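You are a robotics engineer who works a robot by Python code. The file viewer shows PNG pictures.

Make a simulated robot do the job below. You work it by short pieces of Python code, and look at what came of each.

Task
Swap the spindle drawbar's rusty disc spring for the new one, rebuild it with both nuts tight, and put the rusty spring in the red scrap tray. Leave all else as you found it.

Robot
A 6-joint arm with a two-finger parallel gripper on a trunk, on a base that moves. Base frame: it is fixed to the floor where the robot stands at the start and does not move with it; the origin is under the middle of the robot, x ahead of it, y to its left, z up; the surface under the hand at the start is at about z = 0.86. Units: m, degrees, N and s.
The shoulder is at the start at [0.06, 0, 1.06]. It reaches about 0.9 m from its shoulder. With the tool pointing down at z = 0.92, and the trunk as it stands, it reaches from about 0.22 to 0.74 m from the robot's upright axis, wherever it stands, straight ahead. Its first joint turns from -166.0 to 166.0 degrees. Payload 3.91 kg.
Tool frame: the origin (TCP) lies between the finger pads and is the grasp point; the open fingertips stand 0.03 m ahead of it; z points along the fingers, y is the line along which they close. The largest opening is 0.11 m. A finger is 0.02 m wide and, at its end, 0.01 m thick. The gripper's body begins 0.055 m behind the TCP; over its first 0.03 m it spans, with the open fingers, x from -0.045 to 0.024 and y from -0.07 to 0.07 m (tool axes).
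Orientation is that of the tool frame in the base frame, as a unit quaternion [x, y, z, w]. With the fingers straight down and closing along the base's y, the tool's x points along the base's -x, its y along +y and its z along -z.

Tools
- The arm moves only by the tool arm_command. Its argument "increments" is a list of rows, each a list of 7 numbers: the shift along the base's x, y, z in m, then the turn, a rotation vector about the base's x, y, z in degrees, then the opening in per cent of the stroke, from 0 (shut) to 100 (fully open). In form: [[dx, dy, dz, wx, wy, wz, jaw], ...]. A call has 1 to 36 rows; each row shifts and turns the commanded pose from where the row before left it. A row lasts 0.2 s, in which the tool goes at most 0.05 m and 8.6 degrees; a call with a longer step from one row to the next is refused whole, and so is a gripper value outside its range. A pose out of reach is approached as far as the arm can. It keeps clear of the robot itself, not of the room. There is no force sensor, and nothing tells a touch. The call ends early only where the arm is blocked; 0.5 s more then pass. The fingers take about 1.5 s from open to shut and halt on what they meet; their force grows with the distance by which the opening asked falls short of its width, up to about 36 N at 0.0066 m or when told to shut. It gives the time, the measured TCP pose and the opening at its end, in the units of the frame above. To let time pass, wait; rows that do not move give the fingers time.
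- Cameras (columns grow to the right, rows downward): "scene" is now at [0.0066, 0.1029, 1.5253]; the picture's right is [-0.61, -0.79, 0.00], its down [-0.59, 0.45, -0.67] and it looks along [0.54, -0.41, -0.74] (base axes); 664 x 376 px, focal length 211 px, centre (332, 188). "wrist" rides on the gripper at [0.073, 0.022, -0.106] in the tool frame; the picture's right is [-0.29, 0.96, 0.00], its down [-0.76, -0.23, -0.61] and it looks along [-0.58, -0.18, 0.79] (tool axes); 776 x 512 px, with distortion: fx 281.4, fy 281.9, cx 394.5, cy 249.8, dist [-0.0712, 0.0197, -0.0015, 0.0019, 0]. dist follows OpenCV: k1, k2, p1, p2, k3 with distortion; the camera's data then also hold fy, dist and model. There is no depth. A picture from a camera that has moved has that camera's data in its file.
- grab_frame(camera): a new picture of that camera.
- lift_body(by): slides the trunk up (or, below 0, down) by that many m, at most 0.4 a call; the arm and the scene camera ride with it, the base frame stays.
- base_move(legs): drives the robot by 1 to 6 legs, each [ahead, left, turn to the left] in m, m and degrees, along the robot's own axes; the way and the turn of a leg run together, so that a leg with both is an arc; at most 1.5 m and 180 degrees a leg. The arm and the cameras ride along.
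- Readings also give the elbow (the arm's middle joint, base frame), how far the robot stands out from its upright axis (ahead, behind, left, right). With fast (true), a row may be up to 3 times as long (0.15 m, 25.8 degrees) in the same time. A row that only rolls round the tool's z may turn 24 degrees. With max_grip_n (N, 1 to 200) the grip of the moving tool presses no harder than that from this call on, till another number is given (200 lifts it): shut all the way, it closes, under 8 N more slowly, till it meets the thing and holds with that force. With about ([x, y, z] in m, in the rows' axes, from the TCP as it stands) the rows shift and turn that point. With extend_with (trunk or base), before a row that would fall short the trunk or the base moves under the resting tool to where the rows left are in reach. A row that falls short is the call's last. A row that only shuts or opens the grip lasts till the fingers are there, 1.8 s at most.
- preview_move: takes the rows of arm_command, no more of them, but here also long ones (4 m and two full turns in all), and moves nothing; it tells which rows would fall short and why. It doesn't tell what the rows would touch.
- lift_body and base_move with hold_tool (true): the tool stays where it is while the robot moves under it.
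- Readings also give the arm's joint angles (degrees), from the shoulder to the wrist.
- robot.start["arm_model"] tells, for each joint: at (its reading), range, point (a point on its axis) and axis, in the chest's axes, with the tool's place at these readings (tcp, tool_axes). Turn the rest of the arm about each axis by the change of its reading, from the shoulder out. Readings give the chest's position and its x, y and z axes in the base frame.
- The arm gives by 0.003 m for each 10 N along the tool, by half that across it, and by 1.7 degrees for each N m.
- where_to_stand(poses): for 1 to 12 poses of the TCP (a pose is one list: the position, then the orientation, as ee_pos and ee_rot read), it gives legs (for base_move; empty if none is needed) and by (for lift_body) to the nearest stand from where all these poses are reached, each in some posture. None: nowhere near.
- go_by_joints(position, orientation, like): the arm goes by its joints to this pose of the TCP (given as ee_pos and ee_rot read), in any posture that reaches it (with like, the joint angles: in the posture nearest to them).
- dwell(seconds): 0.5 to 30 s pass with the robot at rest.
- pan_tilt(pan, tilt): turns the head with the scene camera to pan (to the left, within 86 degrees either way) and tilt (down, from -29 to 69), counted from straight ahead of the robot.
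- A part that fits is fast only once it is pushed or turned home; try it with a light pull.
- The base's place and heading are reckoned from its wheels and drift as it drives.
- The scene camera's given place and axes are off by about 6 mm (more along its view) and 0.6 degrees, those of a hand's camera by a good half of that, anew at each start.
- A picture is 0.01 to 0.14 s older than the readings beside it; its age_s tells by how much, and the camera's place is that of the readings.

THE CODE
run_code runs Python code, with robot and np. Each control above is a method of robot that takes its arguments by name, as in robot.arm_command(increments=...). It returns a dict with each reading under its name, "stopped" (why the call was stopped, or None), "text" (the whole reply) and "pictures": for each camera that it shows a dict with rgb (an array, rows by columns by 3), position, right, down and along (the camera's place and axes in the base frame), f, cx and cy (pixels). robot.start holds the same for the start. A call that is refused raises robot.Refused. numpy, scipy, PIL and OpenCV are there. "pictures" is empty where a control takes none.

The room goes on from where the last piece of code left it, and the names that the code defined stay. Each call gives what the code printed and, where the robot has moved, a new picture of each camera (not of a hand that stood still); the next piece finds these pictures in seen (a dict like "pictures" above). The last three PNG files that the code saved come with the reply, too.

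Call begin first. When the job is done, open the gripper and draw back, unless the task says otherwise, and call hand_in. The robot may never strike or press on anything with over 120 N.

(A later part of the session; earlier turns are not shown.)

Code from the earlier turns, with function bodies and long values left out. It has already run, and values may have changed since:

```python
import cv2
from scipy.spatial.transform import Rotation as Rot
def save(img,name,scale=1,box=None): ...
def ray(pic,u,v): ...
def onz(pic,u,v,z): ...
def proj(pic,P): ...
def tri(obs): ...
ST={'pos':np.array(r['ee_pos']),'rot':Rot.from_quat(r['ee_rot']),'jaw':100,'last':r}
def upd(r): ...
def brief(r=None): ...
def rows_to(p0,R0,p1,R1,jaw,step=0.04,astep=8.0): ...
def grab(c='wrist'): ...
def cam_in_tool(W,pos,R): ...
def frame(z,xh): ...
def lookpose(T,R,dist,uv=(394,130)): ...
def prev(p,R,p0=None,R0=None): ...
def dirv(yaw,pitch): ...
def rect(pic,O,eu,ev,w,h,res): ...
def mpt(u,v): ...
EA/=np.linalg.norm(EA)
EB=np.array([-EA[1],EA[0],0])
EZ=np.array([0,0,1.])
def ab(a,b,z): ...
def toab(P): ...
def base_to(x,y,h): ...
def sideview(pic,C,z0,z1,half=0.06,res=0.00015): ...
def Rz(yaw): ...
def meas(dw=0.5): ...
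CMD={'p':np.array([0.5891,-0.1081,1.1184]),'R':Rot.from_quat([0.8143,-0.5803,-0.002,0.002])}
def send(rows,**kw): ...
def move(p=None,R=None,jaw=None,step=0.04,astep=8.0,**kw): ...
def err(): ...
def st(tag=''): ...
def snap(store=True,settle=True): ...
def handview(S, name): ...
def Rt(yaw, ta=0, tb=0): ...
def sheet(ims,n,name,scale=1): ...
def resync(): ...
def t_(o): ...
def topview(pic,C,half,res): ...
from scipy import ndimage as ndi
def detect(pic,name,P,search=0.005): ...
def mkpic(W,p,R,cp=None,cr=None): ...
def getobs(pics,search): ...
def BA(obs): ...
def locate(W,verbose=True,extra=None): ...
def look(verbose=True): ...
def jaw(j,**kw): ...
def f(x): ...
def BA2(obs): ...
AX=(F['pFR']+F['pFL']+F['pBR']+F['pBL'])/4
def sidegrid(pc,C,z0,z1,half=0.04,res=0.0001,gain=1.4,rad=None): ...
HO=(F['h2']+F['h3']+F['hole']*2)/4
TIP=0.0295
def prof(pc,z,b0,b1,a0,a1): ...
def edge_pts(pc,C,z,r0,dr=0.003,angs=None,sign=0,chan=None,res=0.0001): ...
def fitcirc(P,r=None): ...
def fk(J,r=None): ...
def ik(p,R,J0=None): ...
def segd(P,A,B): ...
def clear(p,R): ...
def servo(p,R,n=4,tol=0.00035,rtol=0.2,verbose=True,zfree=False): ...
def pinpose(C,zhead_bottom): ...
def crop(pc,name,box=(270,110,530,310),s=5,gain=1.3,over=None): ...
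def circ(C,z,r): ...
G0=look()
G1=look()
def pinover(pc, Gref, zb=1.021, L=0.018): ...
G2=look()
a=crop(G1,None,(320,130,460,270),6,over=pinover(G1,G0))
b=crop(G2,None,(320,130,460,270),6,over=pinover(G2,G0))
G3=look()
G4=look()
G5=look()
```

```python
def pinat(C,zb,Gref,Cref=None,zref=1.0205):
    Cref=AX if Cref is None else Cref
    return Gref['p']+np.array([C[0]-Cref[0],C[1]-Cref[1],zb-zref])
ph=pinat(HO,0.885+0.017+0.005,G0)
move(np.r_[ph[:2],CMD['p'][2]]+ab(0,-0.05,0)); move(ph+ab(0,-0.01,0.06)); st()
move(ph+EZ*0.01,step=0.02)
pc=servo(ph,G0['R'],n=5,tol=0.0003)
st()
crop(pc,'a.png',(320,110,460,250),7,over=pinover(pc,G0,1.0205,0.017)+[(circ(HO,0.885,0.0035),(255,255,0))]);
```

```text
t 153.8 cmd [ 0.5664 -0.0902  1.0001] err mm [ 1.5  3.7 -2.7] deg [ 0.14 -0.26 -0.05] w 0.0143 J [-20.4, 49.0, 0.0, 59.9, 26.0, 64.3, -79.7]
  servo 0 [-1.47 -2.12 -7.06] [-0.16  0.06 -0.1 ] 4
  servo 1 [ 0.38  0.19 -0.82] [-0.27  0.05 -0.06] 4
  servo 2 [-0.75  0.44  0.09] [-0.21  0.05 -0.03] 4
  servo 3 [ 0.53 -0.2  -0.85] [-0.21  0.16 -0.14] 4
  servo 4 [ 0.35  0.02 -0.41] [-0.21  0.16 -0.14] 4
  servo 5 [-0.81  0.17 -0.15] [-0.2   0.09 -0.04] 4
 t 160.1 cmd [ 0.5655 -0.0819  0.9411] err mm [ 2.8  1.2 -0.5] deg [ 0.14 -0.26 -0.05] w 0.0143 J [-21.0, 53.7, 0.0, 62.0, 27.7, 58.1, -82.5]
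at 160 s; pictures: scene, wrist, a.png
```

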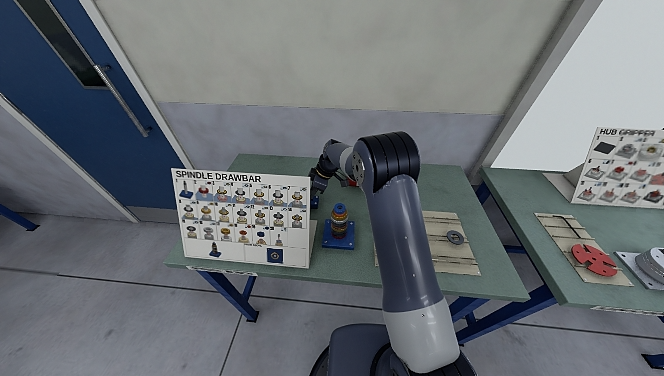

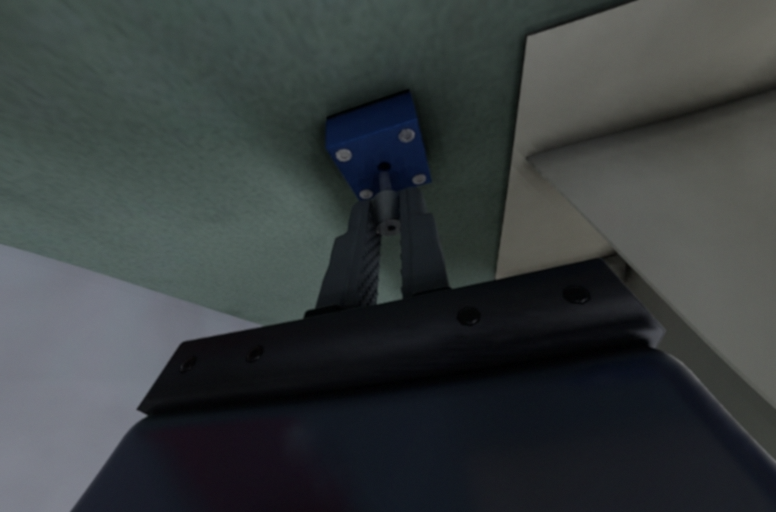

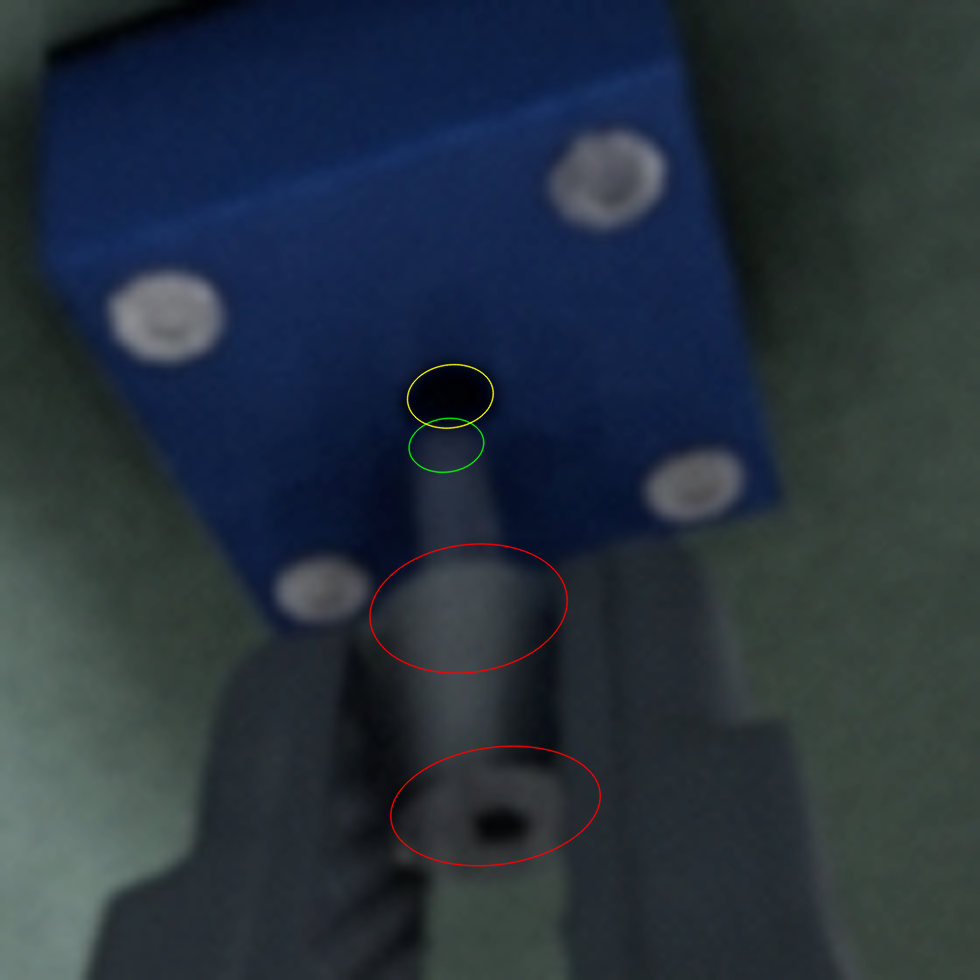

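```python
def servo(p,R,n=6,tol=0.00035,ztol=0.0006,rtol=0.45,verbose=True,gain=0.8,pt=None):
    tip=np.array([0,0,TIP]) if pt is None else pt
    log=[]
    for i in range(n+1):
        pc=look(False)
        e=(p+R.apply(tip))-(pc['p']+pc['R'].apply(tip)); w=(R*pc['R'].inv())
        wd=np.degrees(w.magnitude()); log.append(np.round(toab(e)*1e3,1))
        if (np.linalg.norm(e[:2])<tol and abs(e[2])<ztol and wd<rtol) or i==n: break
        if wd<rtol: w=Rot.identity()
        g=1.0 if np.linalg.norm(e)>0.002 else gain
        if abs(e[2])<ztol*0.6: e[2]=0
        Rn=w*CMD['R']; pn=CMD['p']+CMD['R'].apply(tip)+g*e-Rn.apply(tip)
        move(pn,Rn)
    if verbose: print('  servo',len(log)-1,'first',log[0],'last',log[-1],'rot',np.round(toab(w.as_rotvec(degrees=True)),2),'n',pc['nobs'])
    return pc
PT=G0['R'].inv().apply(AX+EZ*(1.0212-0.017)-G0['p'])+G0['R'].inv().apply(EB*0.0003)  # stem tip in the tool
def tippose(C,z,R): return np.array([C[0],C[1],z])-R.apply(PT)
def tipnow(pc): return pc['p']+pc['R'].apply(PT)
pc=servo(tippose(HO,0.8865,G0['R']),G0['R'],n=8,tol=0.0003,pt=PT); print(np.round((toab(tipnow(pc))-toab(HO))*1e3,2))
ims=[crop(pc,None,(350,140,430,240),7,gain=2,over=[(circ(HO,0.885,0.0035),(255,255,0))])]
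for k in range(2):
    move(CMD['p']-EZ*0.002,step=0.001); pc=look(False); print(np.round((toab(tipnow(pc))-toab(HO))*1e3,2))
    ims.append(crop(pc,None,(350,140,430,240),7,gain=2,over=[(circ(HO,0.885,0.0035),(255,255,0))]))
sheet(ims,3,'a.png')
```

```text
servo 8 first [-0.8 -0.2 -4.4] last [-0.7 -0.7 -0.6] rot [-0.13  0.04 -0.12] n 2
[  0.73   0.68 887.06]
[  0.01   0.48 883.84]
[  0.01   0.25 881.5 ]
at 171 s; pictures: scene, wrist, a.png
```

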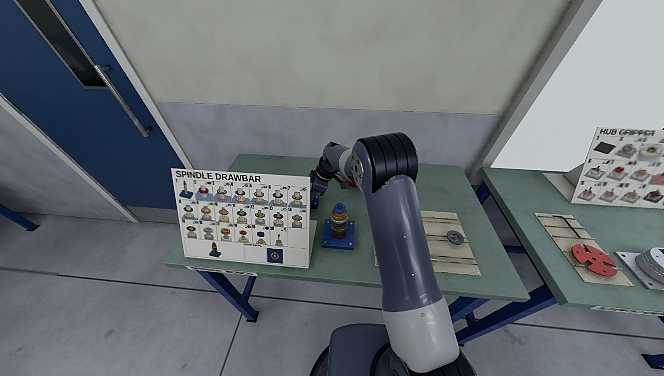

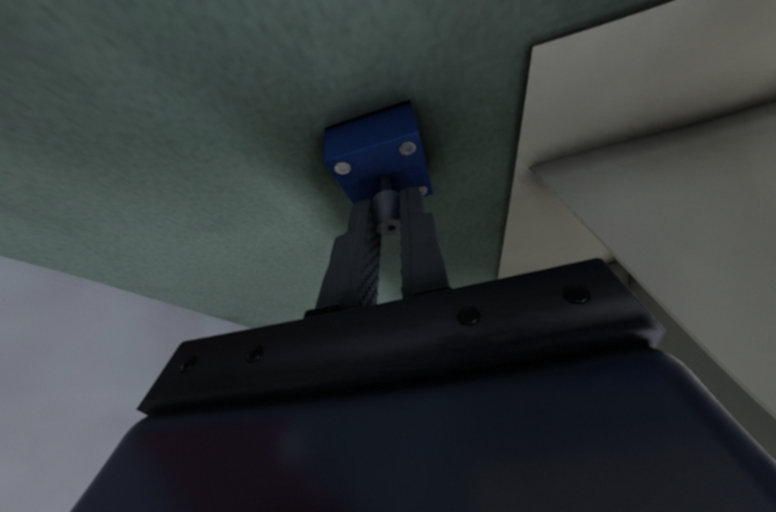

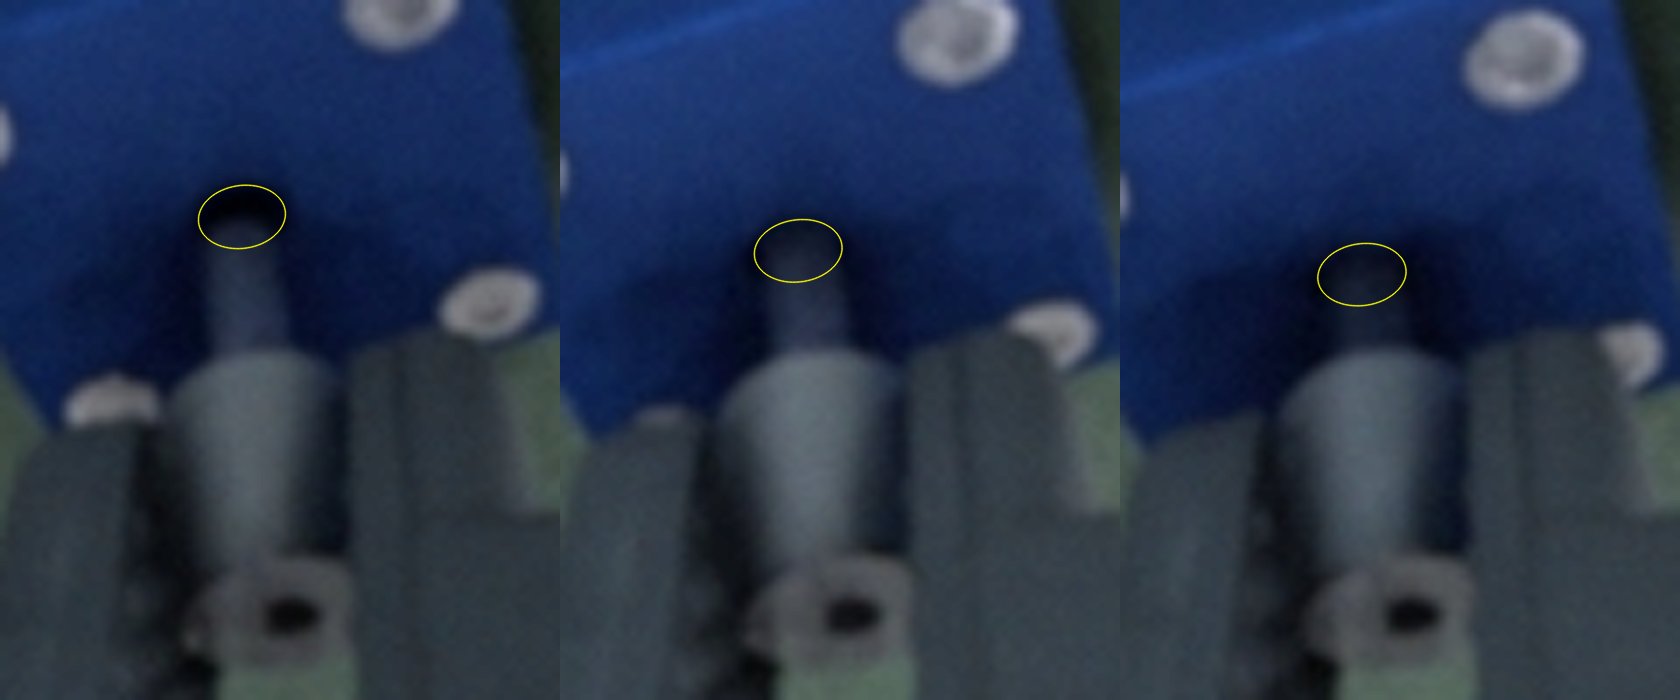

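```python
ims=[]
for dz in (0.004,0.004,0.003):
    move(CMD['p']-EZ*dz,step=0.002); pc=look(False); print(np.round((toab(tipnow(pc))-toab(HO))*1e3,2),np.round(toab(pc['p']-CMD['p'])*1e3,1),pc['nobs'])
    ims.append(crop(pc,None,(350,140,430,240),7,gain=2,over=[(circ(HO,0.885,0.0035),(255,255,0))]))
sheet(ims,3,'a.png')
```

```text
[  0.1    0.32 877.85] [ 1.8  0.8 -1.8] 2
[  0.03  -0.02 875.24] [ 1.8  0.5 -0.4] 2
[  0.18  -0.33 871.05] [ 1.9  0.2 -1.6] 2
at 175 s; pictures: scene, wrist, a.png
```

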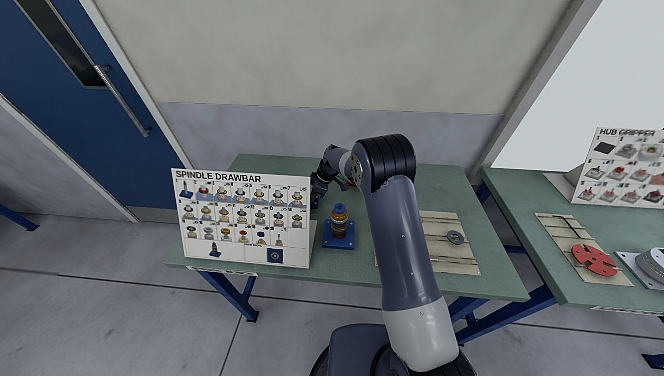

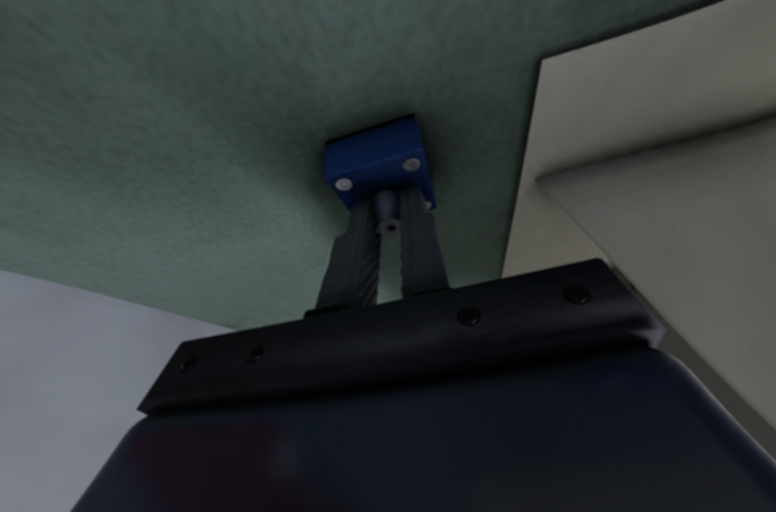

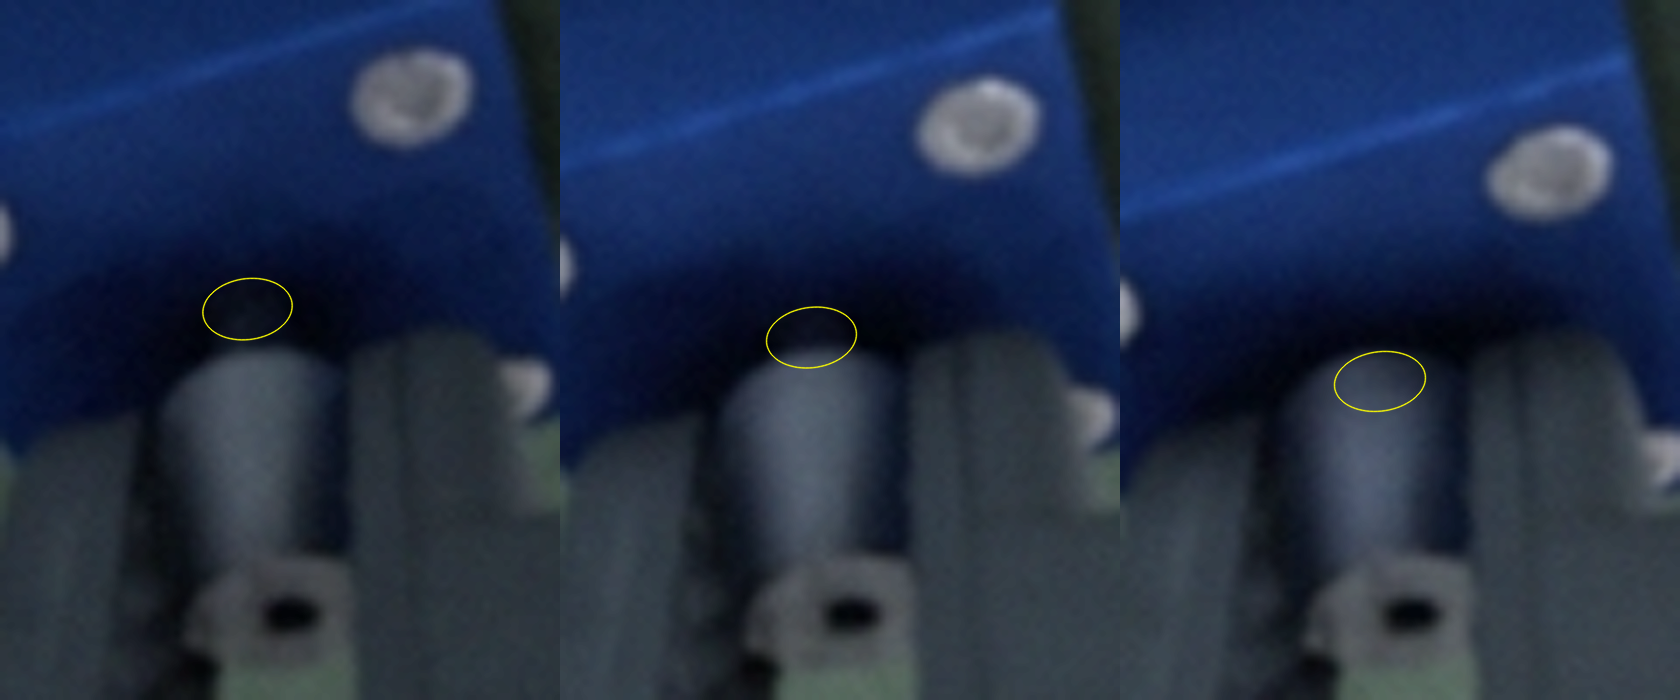

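```python
move(CMD['p']-EZ*0.0015,step=0.002); pc=look(False); print(np.round((toab(tipnow(pc))-toab(HO))*1e3,2)); PINREL=pc
jaw(30); pc=look(); a=crop(pc,None,(330,130,450,250),6,gain=2,over=[(circ(HO,0.885,0.0075),(255,255,0)),(circ(HO,0.903,0.0075),(255,0,0))])
move(CMD['p']+EZ*0.03,step=0.015); pc=look(); b=crop(pc,None,(330,90,450,210),6,gain=2,over=[(circ(HO,0.885,0.0075),(255,255,0)),(circ(HO,0.903,0.0075),(255,0,0))])
sheet([a,b],2,'a.png')
move(CMD['p']+ab(0,-0.04,0.15))
```

```text
[  0.19   0.14 869.89]
loc [ 0.5665 -0.0809  0.9194] -cmd [ 1.9  0.3 -1.1] [ 0.06 -0.06 -0.05] ['h2', 'h4'] w 0.0334
loc [ 0.5649 -0.0804  0.9494] -cmd [ 0.2  0.7 -1.2] [ 0.1  -0.07 -0.04] ['h2', 'h3', 'h4'] w 0.0334
at 180 s; pictures: scene, wrist, a.png
```

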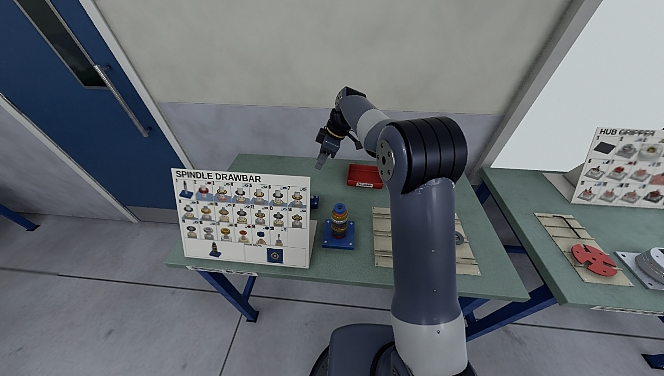

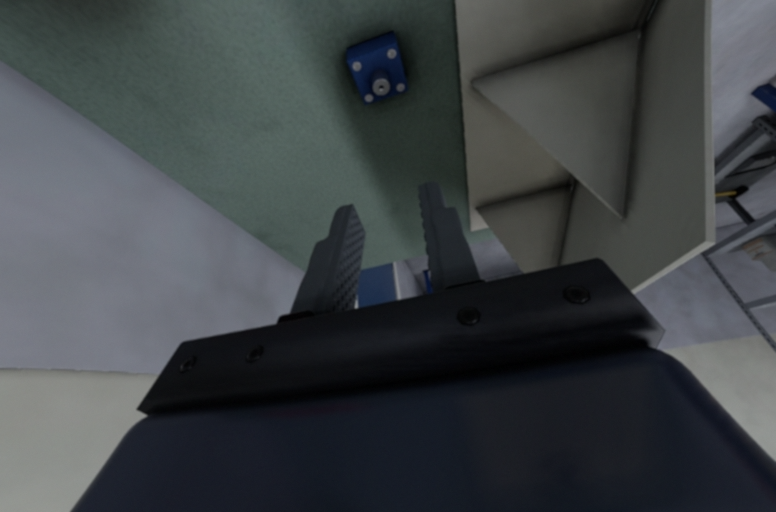

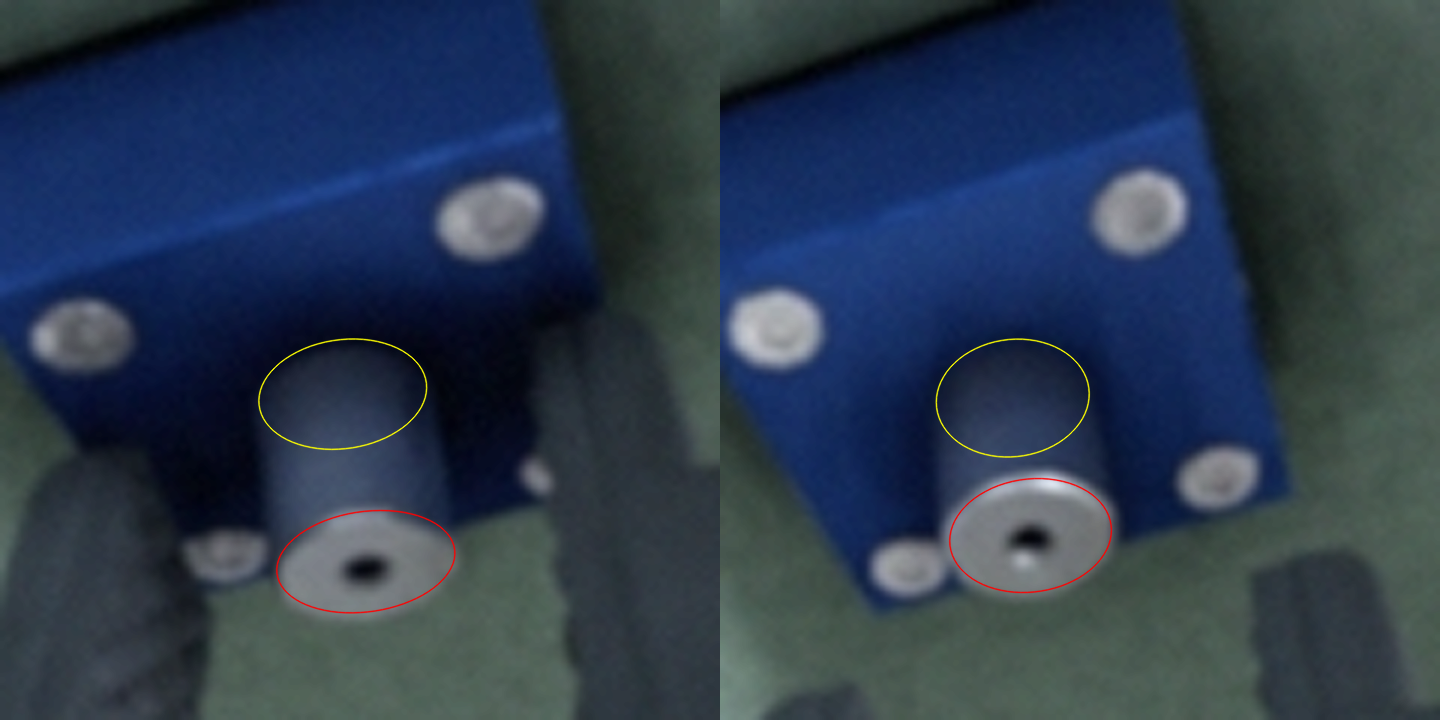

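```python
for yaw in (-30,-15,180,195): print(yaw,clear(AX+EZ*1.014,Rz(yaw))[2:])
def tcp(C,ztip): return np.array([C[0],C[1],ztip+TIP])
move(ab(0.46,-0.23,1.12),Rz(90),jaw=50); move(tcp(AX,1.05),Rz(0))
servo(tcp(AX,1.03),Rz(0),n=2,tol=0.001,ztol=0.002)
move(CMD['p']-EZ*0.0235,step=0.01)
N0=servo(tcp(AX,1.0065),Rz(0),rtol=0.3)
jaw(0,max_grip_n=200); N1=look()
def yawof(R): 
    v=toab(R.apply([-1,0,0])); y=np.degrees(np.arctan2(v[1],v[0])); return y if y>-90 else y+360
def turn(deg,dz=0,astep=6):
    n=int(np.ceil(abs(deg)/astep)); return send([[0,0,dz/n,0,0,deg/n,ST['jaw']]]*n)
turn(30); N2=look(); print(yawof(N1['R']),yawof(N2['R']))
sheet([crop(g,None,(320,130,460,270),4) for g in (N0,N1,N2)],3,'a.png')
```

```text
-30 ('fore', np.float64(0.128), 'hand', np.float64(0.088), 'cam', np.float64(0.06))
-15 ('fore', np.float64(0.128), 'hand', np.float64(0.088), 'cam', np.float64(0.077))
180 ('fore', np.float64(0.128), 'hand', np.float64(0.088), 'cam', np.float64(0.124))
195 ('fore', np.float64(0.128), 'hand', np.float64(0.088), 'cam', np.float64(0.11))
  servo 1 first [ -0.6  -0.1 -19. ] last [ 0.2 -1.  -0.4] rot [ 0.16  0.16 -0.01] n 6
  servo 6 first [-0.4 -0.3  0.2] last [ 0.1  0.6 -0.5] rot [ 0.19  0.21 -0.01] n 6
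loc [ 0.426  -0.1922  1.0358] -cmd [ 1.6  1.5 -0.9] [-0.14 -0.18  0.02] ['pFR', 'pFL', 'pBL', 'tFL', 'h3', 'h4'] w 0.0349
loc [ 0.4258 -0.1918  1.0358] -cmd [ 1.4  1.8 -0.9] [-0.04 -0.41 -0.08] ['pFR', 'pFL', 'pBR', 'tBL'] w 0.0349
0.021761937634337477 29.92202470046725
at 196 s; pictures: scene, wrist, a.png
```

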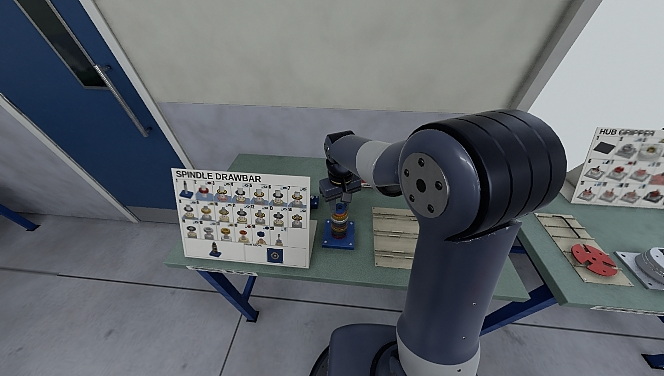

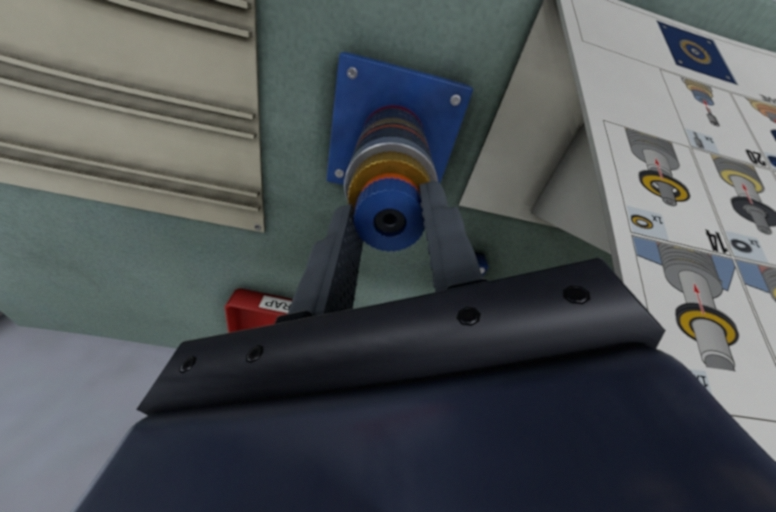

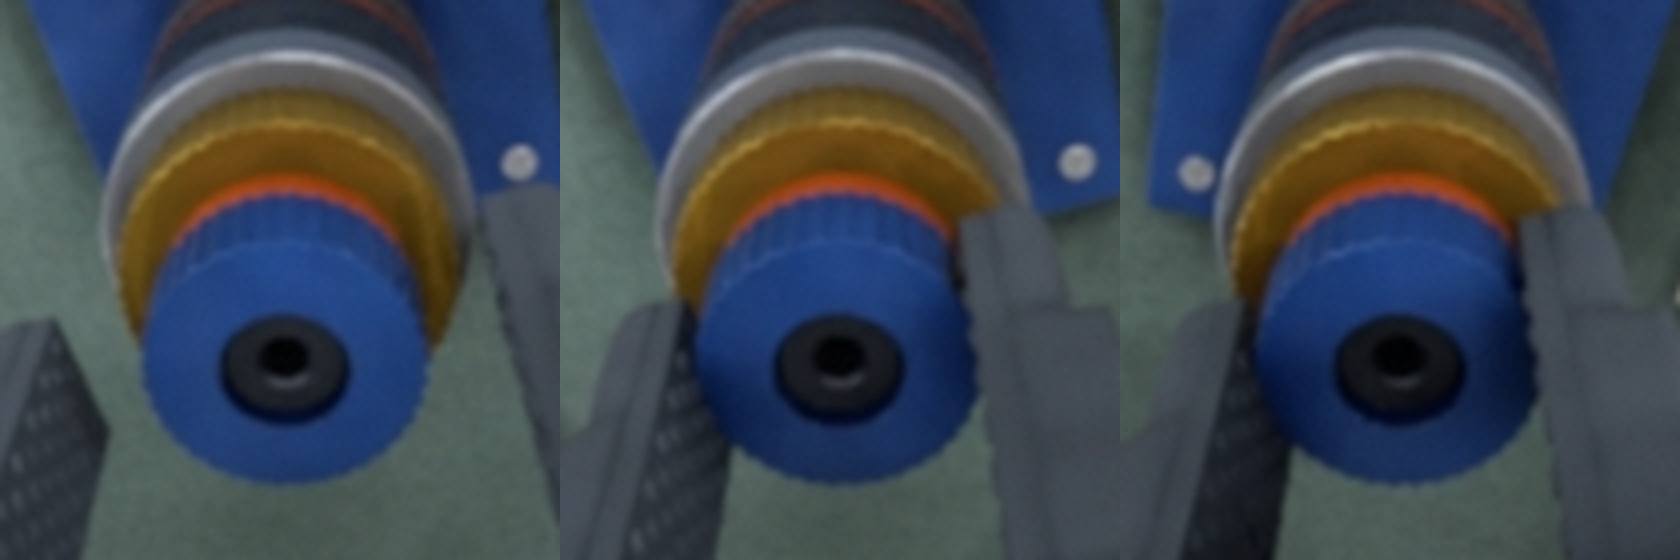

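```python
def unwrap(pc,r,z0,z1,C=None,span=50,dres=0.25,res=0.0001,tool=True):
    C=AX if C is None else C
    y0=yawof(pc['R']) if tool else 0
    # azimuth of the camera as seen from the axis is yaw+180-19
    th=np.radians(y0+161+np.arange(-span,span,dres)); zz=np.arange(z1,z0,-res)
    P=np.array([C[0],C[1],0])+r*(np.cos(th)[None,:,None]*EA+np.sin(th)[None,:,None]*EB)+zz[:,None,None]*EZ
    q=proj(pc,P.reshape(-1,3)).reshape(len(zz),len(th),2).astype(np.float32)
    return cv2.remap(pc['rgb'],q[...,0],q[...,1],cv2.INTER_CUBIC)
def knurl(pc,r,z0,z1,N=None,C=None):
    im=unwrap(pc,r,z0,z1,C,span=45).astype(float).mean((0,2)); im=im/ndi.gaussian_filter1d(im,20)-1
    th=np.radians(np.arange(-45,45,0.25)); w=np.hanning(len(th))
    Ns=np.arange(20,90) if N is None else np.array([N])
    A=np.array([(im*w*np.exp(-1j*n*th)).sum() for n in Ns]); k=np.abs(A).argmax()
    return Ns[k],round(-np.degrees(np.angle(A[k]))/Ns[k],2),round(abs(A[k])/w.sum(),4)
LOGN=[N1,N2]
for k in range(3):
    turn(50,0.0003); g=look(); LOGN.append(g)
for g in LOGN: print(round(yawof(g['R']),1),knurl(g,0.018,1.009,1.017),knurl(g,0.024,0.986,0.995))
sheet([np.clip(unwrap(g,0.018,0.999,1.024)*1.6,0,255).astype(np.uint8) for g in LOGN],3,'a.png')
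```

```text
loc [ 0.4261 -0.1918  1.0361] -cmd [ 1.6  1.9 -0.9] [ 0.28 -0.21  0.12] ['pFR', 'pFL', 'pBR', 'tBL'] w 0.0349
loc [ 0.4257 -0.1921  1.0362] -cmd [ 1.2  1.6 -1.1] [0.45 0.01 0.12] ['pFR', 'pBR', 'pBL', 'tFL', 'h2', 'h3', 'h4'] w 0.0349
loc [ 0.4257 -0.1922  1.0366] -cmd [ 1.3  1.4 -1. ] [0.25 0.26 0.36] ['pFR', 'pBR', 'pBL', 'tFL', 'h3', 'h4'] w 0.0349
0.0 (np.int64(37), np.float64(1.05), np.float64(0.0179)) (np.int64(48), np.float64(-2.45), np.float64(0.01))
29.9 (np.int64(32), np.float64(-4.53), np.float64(0.0055)) (np.int64(46), np.float64(3.26), np.float64(0.008))
80.1 (np.int64(36), np.float64(-2.77), np.float64(0.0159)) (np.int64(47), np.float64(-1.67), np.float64(0.0156))
130.1 (np.int64(36), np.float64(-3.45), np.float64(0.0297)) (np.int64(47), np.float64(0.38), np.float64(0.0181))
180.4 (np.int64(35), np.float64(-3.76), np.float64(0.0296)) (np.int64(48), np.float64(2.11), np.float64(0.0204))
at 203 s; pictures: scene, wrist, a.png
```

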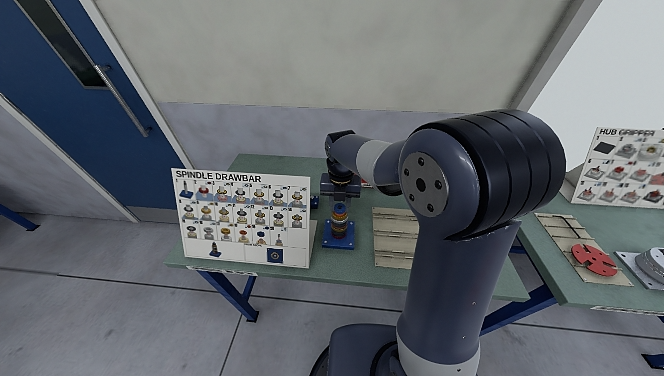

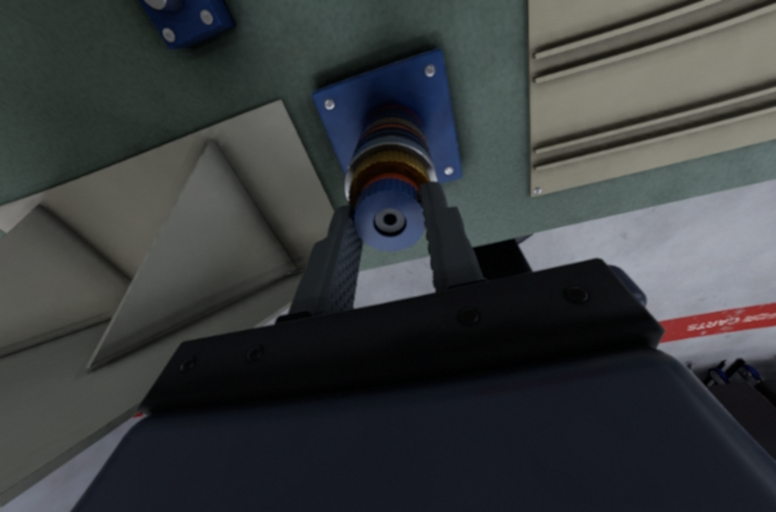

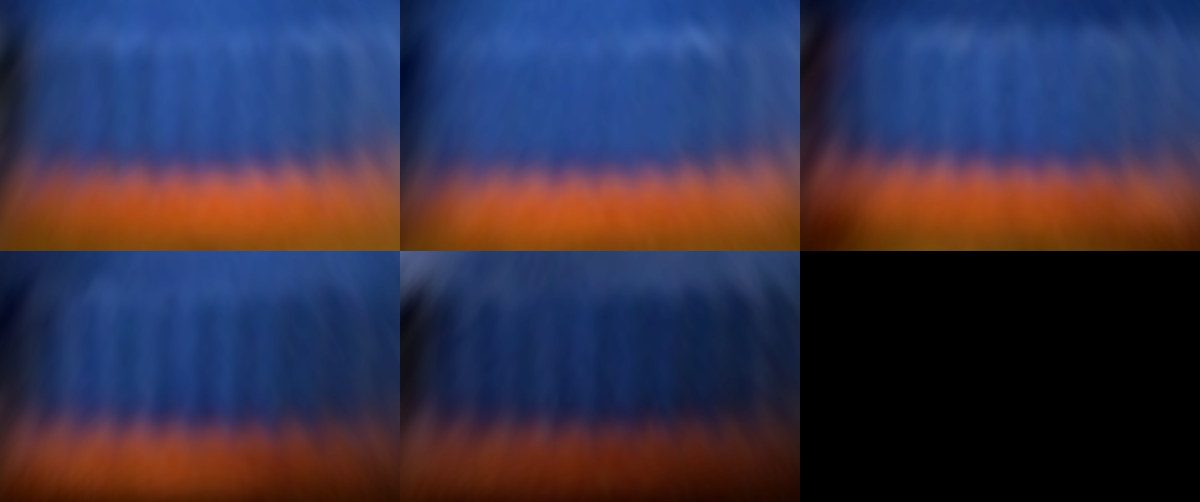

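```python
def circz(pc,z0,r,C=None,angs=None,dr=0.002,chan=None,it=2,fixr=False):
    """height of a circle that is centred on C; angs relative to the direction away from the camera"""
    C=AX if C is None else C; z=z0
    for i in range(it):
        d=np.array([C[0],C[1],z])-pc['position']; h=-d[2]; d[2]=0; L=np.linalg.norm(d); d/=L
        a0=np.degrees(np.arctan2(d@EB,d@EA)); A=a0+(np.arange(0,360,4) if angs is None else np.array(angs))
        _,P,s=edge_pts(pc,C,z,r,dr,A,chan=chan)
        x,res=fitcirc(P,r if fixr else None); off=ab(x[0],x[1],0)-np.array([C[0],C[1],0])
        al=off@d; z=z+h*al/(L+al); lat=off@np.array([-d[1],d[0],0])
    return round(z*1e3,2),round(x[2]*1e3,2),round(lat*1e3,2),round(res,2)
for g in [N0]+LOGN: print(round(yawof(g['R'])),'nut hole',circz(g,1.019,0.0078),'outer',circz(g,1.019,0.018,angs=np.arange(-60,61,4),fixr=True),'shaft hole',circz(g,1.016,0.003,dr=0.0012))
def regrip(open_pct,yaw):
    jaw(open_pct)
    d=yaw-yawof(CMD['R']); n=int(np.ceil(abs(d)/20)); 
    ax=CMD['R'].apply([0,0,-1]); send([[0,0,0,*(ax*d/n),open_pct]]*n)
regrip(45,0); N3=look(); jaw(0); N4=look()
for g in (N3,N4): print(round(yawof(g['R'])),'nut hole',circz(g,1.019,0.0078),'outer',circz(g,1.019,0.018,angs=np.arange(-60,61,4),fixr=True),'shaft hole',circz(g,1.016,0.003,dr=0.0012))
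sheet([crop(g,None,(345,160,435,260),8) for g in (N1,N4)],2,'a.png')
```

```text
0 nut hole (np.float64(1018.84), np.float64(8.13), np.float64(0.1), np.float64(0.06)) outer (np.float64(1075.76), np.float64(18.0), np.float64(-1.63), np.float64(5.49)) shaft hole (np.float64(1015.43), np.float64(3.0), np.float64(0.01), np.float64(0.09))
0 nut hole (np.float64(1018.9), np.float64(8.13), np.float64(-0.06), np.float64(0.08)) outer (np.float64(1079.34), np.float64(18.0), np.float64(9.16), np.float64(2.97)) shaft hole (np.float64(1015.43), np.float64(3.09), np.float64(-0.05), np.float64(0.07))
30 nut hole (np.float64(1018.77), np.float64(8.15), np.float64(0.22), np.float64(0.07)) outer (np.float64(1079.99), np.float64(18.0), np.float64(-10.3), np.float64(4.99)) shaft hole (np.float64(1015.15), np.float64(3.19), np.float64(0.06), np.float64(0.11))
80 nut hole (np.float64(1019.41), np.float64(8.11), np.float64(-0.15), np.float64(0.07)) outer (np.float64(1078.47), np.float64(18.0), np.float64(1.52), np.float64(4.66)) shaft hole (np.float64(1015.82), np.float64(3.08), np.float64(-0.13), np.float64(0.14))
130 nut hole (np.float64(1018.77), np.float64(8.29), np.float64(0.0), np.float64(0.09)) outer (np.float64(1079.62), np.float64(18.0), np.float64(-5.43), np.float64(3.85)) shaft hole (np.float64(1015.65), np.float64(3.36), np.float64(0.05), np.float64(0.02))
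180 nut hole (np.float64(1019.06), np.float64(8.25), np.float64(0.12), np.float64(0.07)) outer (np.float64(1073.86), np.float64(18.0), np.float64(-11.36), np.float64(2.56)) shaft hole (np.float64(1015.81), np.float64(3.3), np.float64(0.11), np.float64(0.03))
loc [ 0.4253 -0.1928  1.0361] -cmd [ 0.9  0.9 -1.5] [-0.3  -0.02  0.23] ['pFR', 'pFL', 'pBL', 'tFL', 'h3', 'h4'] w 0.0497
loc [ 0.425  -0.1923  1.0365] -cmd [ 0.6  1.4 -1.2] [ 0.13 -0.34  0.25] ['pFR', 'pFL', 'pBL', 'tFL', 'h3', 'h4'] w 0.0348
0 nut hole (np.float64(1019.58), np.float64(8.08), np.float64(-0.06), np.float64(0.06)) outer (np.float64(1071.28), np.float64(18.0), np.float64(-4.74), np.float64(4.36)) shaft hole (np.float64(1015.37), np.float64(3.04), np.float64(-0.13), np.float64(0.05))
0 nut hole (np.float64(1019.69), np.float64(8.07), np.float64(-0.01), np.float64(0.06)) outer (np.float64(1074.2), np.float64(18.0), np.float64(1.12), np.float64(3.08)) shaft hole (np.float64(1015.51), np.float64(3.1), np.float64(-0.04), np.float64(0.11))
at 208 s; pictures: scene, wrist, a.png
```

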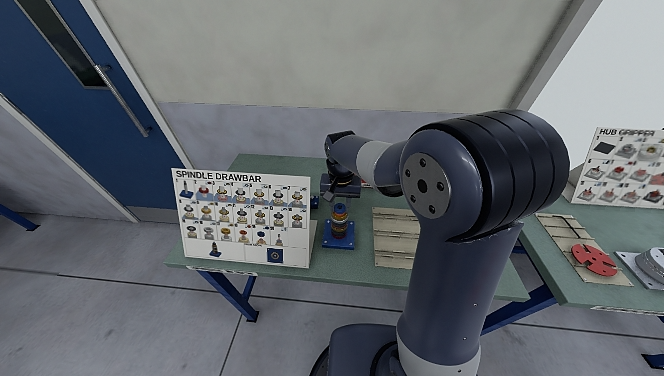

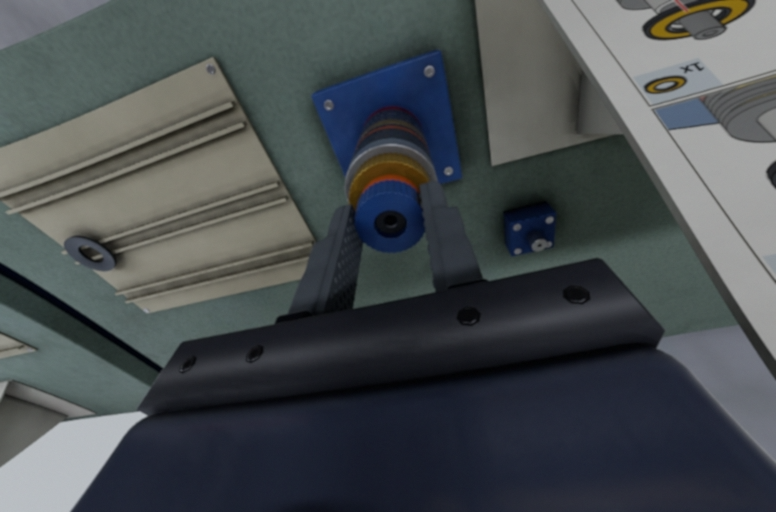

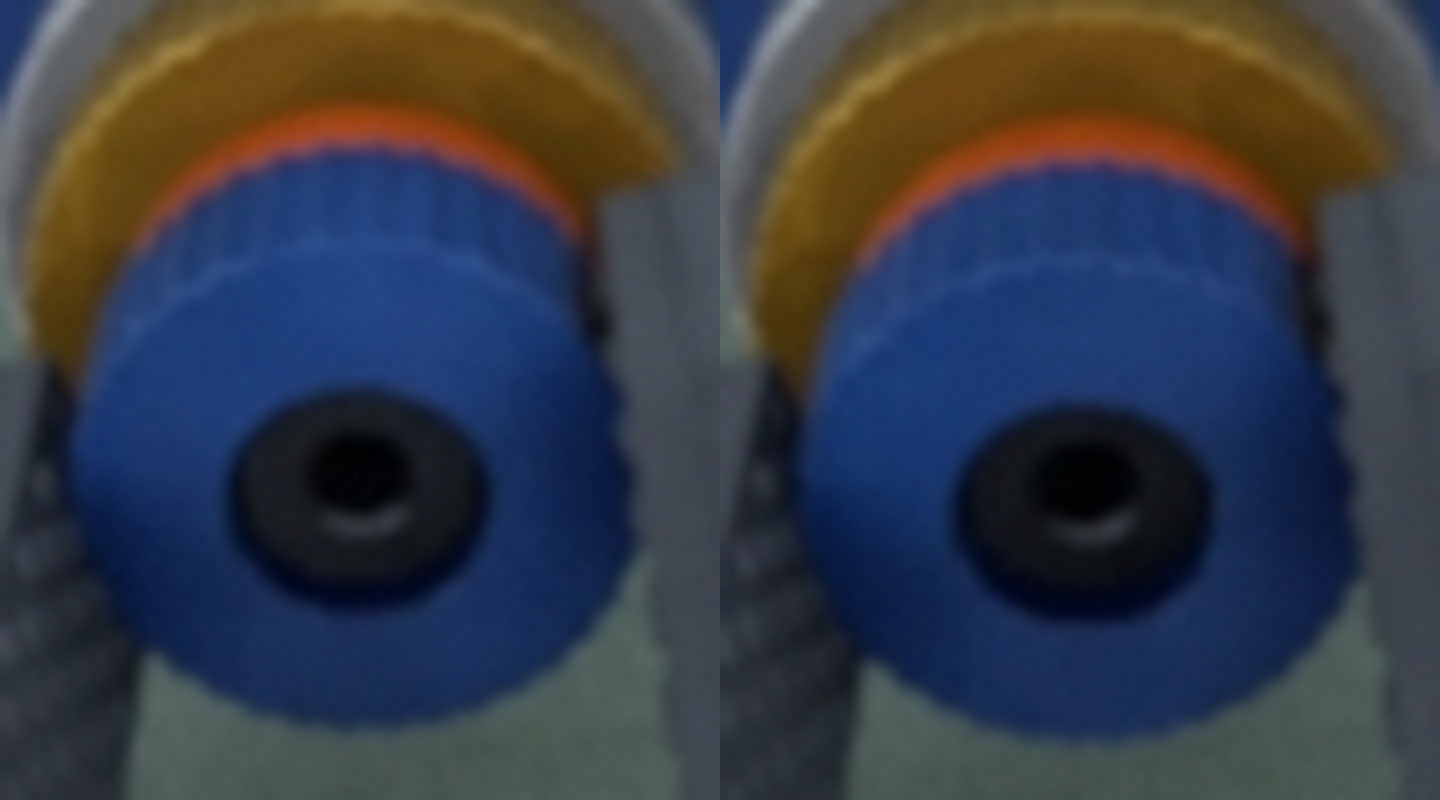

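```python
def unscrew_stroke(ztop,rh,depth,open_pct,pitch=0.0015,test=True):
    """hand is shut on the nut at yaw 0; returns (free, ztop)"""
    turn(180,pitch/2,astep=7.5); a=look(False)
    if test:
        move(CMD['p']+EZ*0.003,step=0.0015); b=look(False); dz=(b['p']-a['p'])[2]*1e3
        print('  yaw',round(yawof(a['R']),1),'z',round(a['p'][2]*1e3,1),'pull rose',round(dz,2),'w',b['w'])
        if dz>1.9: return True,ztop+pitch/2
        move(CMD['p']-EZ*0.003,step=0.0015)
    regrip(open_pct,0)
    ztop+=pitch/2
    pc=servo(tcp(AX,ztop-depth),Rz(0),n=2,tol=0.0006,ztol=0.0009,verbose=False)
    m=circz(pc,ztop,rh); print('  nut top',m,'expected',round(ztop*1e3,2),'tcp',toab(pc['p']))
    if m[3]<0.3 and abs(m[0]*1e-3-ztop)<0.002: ztop=m[0]*1e-3
    jaw(0)
    return False,ztop
zt=1.01965; nb=1
for k in range(4):
    free,zt=unscrew_stroke(zt,0.0081,0.0125,45); nb+=1
    if free: break
print(free,nb,zt)
crop(look(),'a.png',(320,130,460,270),5);
```

```text
yaw 180.5 z 1037.3 pull rose 0.05 w 0.0348
  nut top (np.float64(1020.53), np.float64(8.07), np.float64(0.06), np.float64(0.05)) expected 1020.4 tcp [ 0.426  -0.1914  1.0377]
  yaw 180.1 z 1037.9 pull rose 0.03 w 0.0348
  nut top (np.float64(1021.18), np.float64(8.07), np.float64(0.17), np.float64(0.08)) expected 1021.28 tcp [ 0.4256 -0.1918  1.0377]
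  yaw 180.4 z 1039.0 pull rose 0.05 w 0.0348
  nut top (np.float64(1021.61), np.float64(8.06), np.float64(0.13), np.float64(0.06)) expected 1021.93 tcp [ 0.4254 -0.1915  1.0385]
  yaw 180.0 z 1040.0 pull rose 0.03 w 0.0348
  nut top (np.float64(1022.72), np.float64(8.04), np.float64(0.07), np.float64(0.04)) expected 1022.36 tcp [ 0.4259 -0.1921  1.0394]
False 5 1.02272
loc [ 0.4255 -0.1922  1.0388] -cmd [ 0.7  0.7 -6.1] [-0.14 -0.24 -0.05] ['pFR', 'pFL', 'pBL', 'tFL', 'h3', 'h4'] w 0.0352
at 261 s; pictures: scene, wrist, a.png
```

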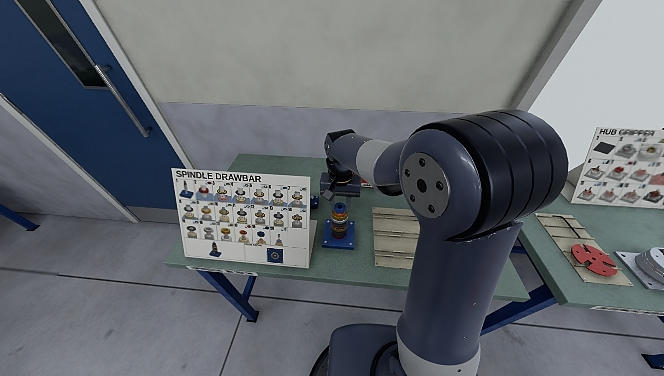

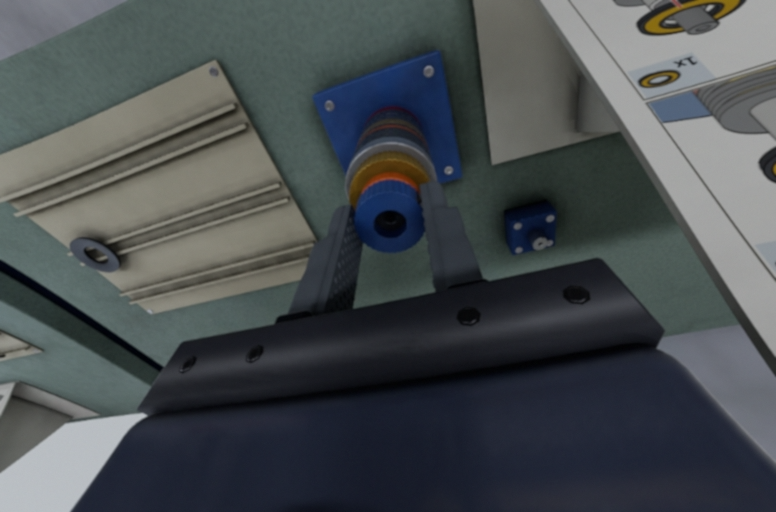

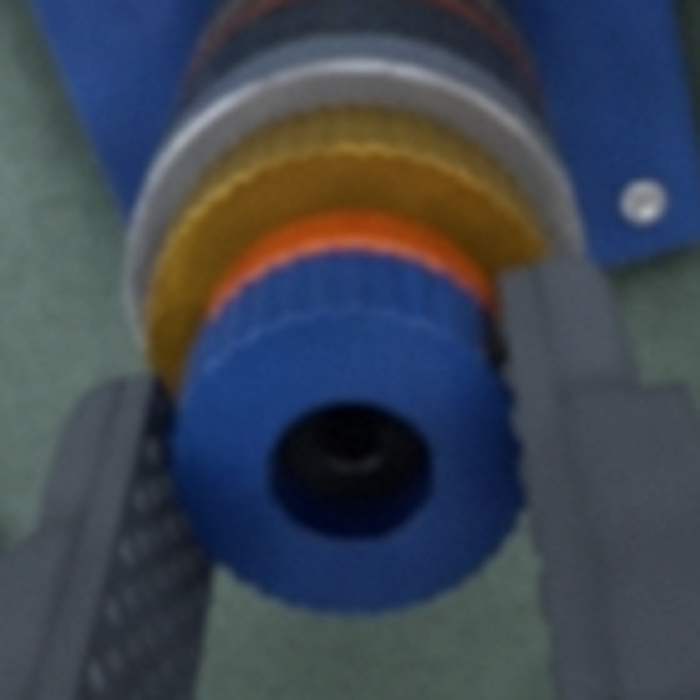

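```python
def sync(pc): CMD['p']=pc['p'].copy(); CMD['R']=pc['R']
_servo=servo
def servo(*a,**k):
    pc=_servo(*a,**k); sync(pc); return pc
def unscrew_stroke(ztop,rh,depth,open_pct,pitch=0.0015,test=True):
    turn(180,pitch/2,astep=7.5); a=look(False)
    if test:
        move(CMD['p']+EZ*0.003,step=0.0015); b=look(False); dz=(b['p']-a['p'])[2]*1e3
        print('  yaw',round(yawof(a['R']),1),'z',round(a['p'][2]*1e3,1),'pull rose',round(dz,2),'w',b['w'],end=' ')
        if dz>1.2: sync(b); return True,ztop+pitch/2
    regrip(open_pct,0)
    ztop+=pitch/2
    pc=servo(tcp(AX,ztop-depth),Rz(0),n=3,tol=0.0006,ztol=0.0009,verbose=False)
    m=circz(pc,ztop,rh); print('| top',float(m[0]),float(m[1]),float(m[3]),'exp',round(ztop*1e3,2),'tcp',toab(pc['p']))
    if m[3]<0.3 and abs(m[0]*1e-3-ztop)<0.002: ztop=m[0]*1e-3
    jaw(0)
    return False,ztop
sync(look(False))
for k in range(5):
    free,zt=unscrew_stroke(zt,0.0081,0.0125,45); nb+=1
    if free: break
print(free,nb,zt)
crop(look(),'a.png',(320,130,460,270),5);
```

```text
yaw 180.1 z 1039.8 pull rose 0.09 w 0.0352 | top 1023.85 8.03 0.06 exp 1023.47 tcp [ 0.4261 -0.192   1.0408]
  yaw 180.4 z 1041.2 pull rose -0.03 w 0.0345 | top 1024.16 8.05 0.06 exp 1024.6 tcp [ 0.4257 -0.1919  1.0413]
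  yaw 179.7 z 1042.6 pull rose 0.05 w 0.0349 | top 1024.95 8.05 0.06 exp 1024.91 tcp [ 0.4255 -0.1928  1.0419]
  yaw 180.5 z 1041.6 pull rose 2.23 w 0.0348 True 9 1.0257
loc [ 0.4258 -0.1924  1.0439] -cmd [ 0. -0.  0.] [-0.   -0.    0.01] ['pFR', 'pBR', 'pBL', 'tFL', 'h3', 'h4'] w 0.0348
at 310 s; pictures: scene, wrist, a.png
```

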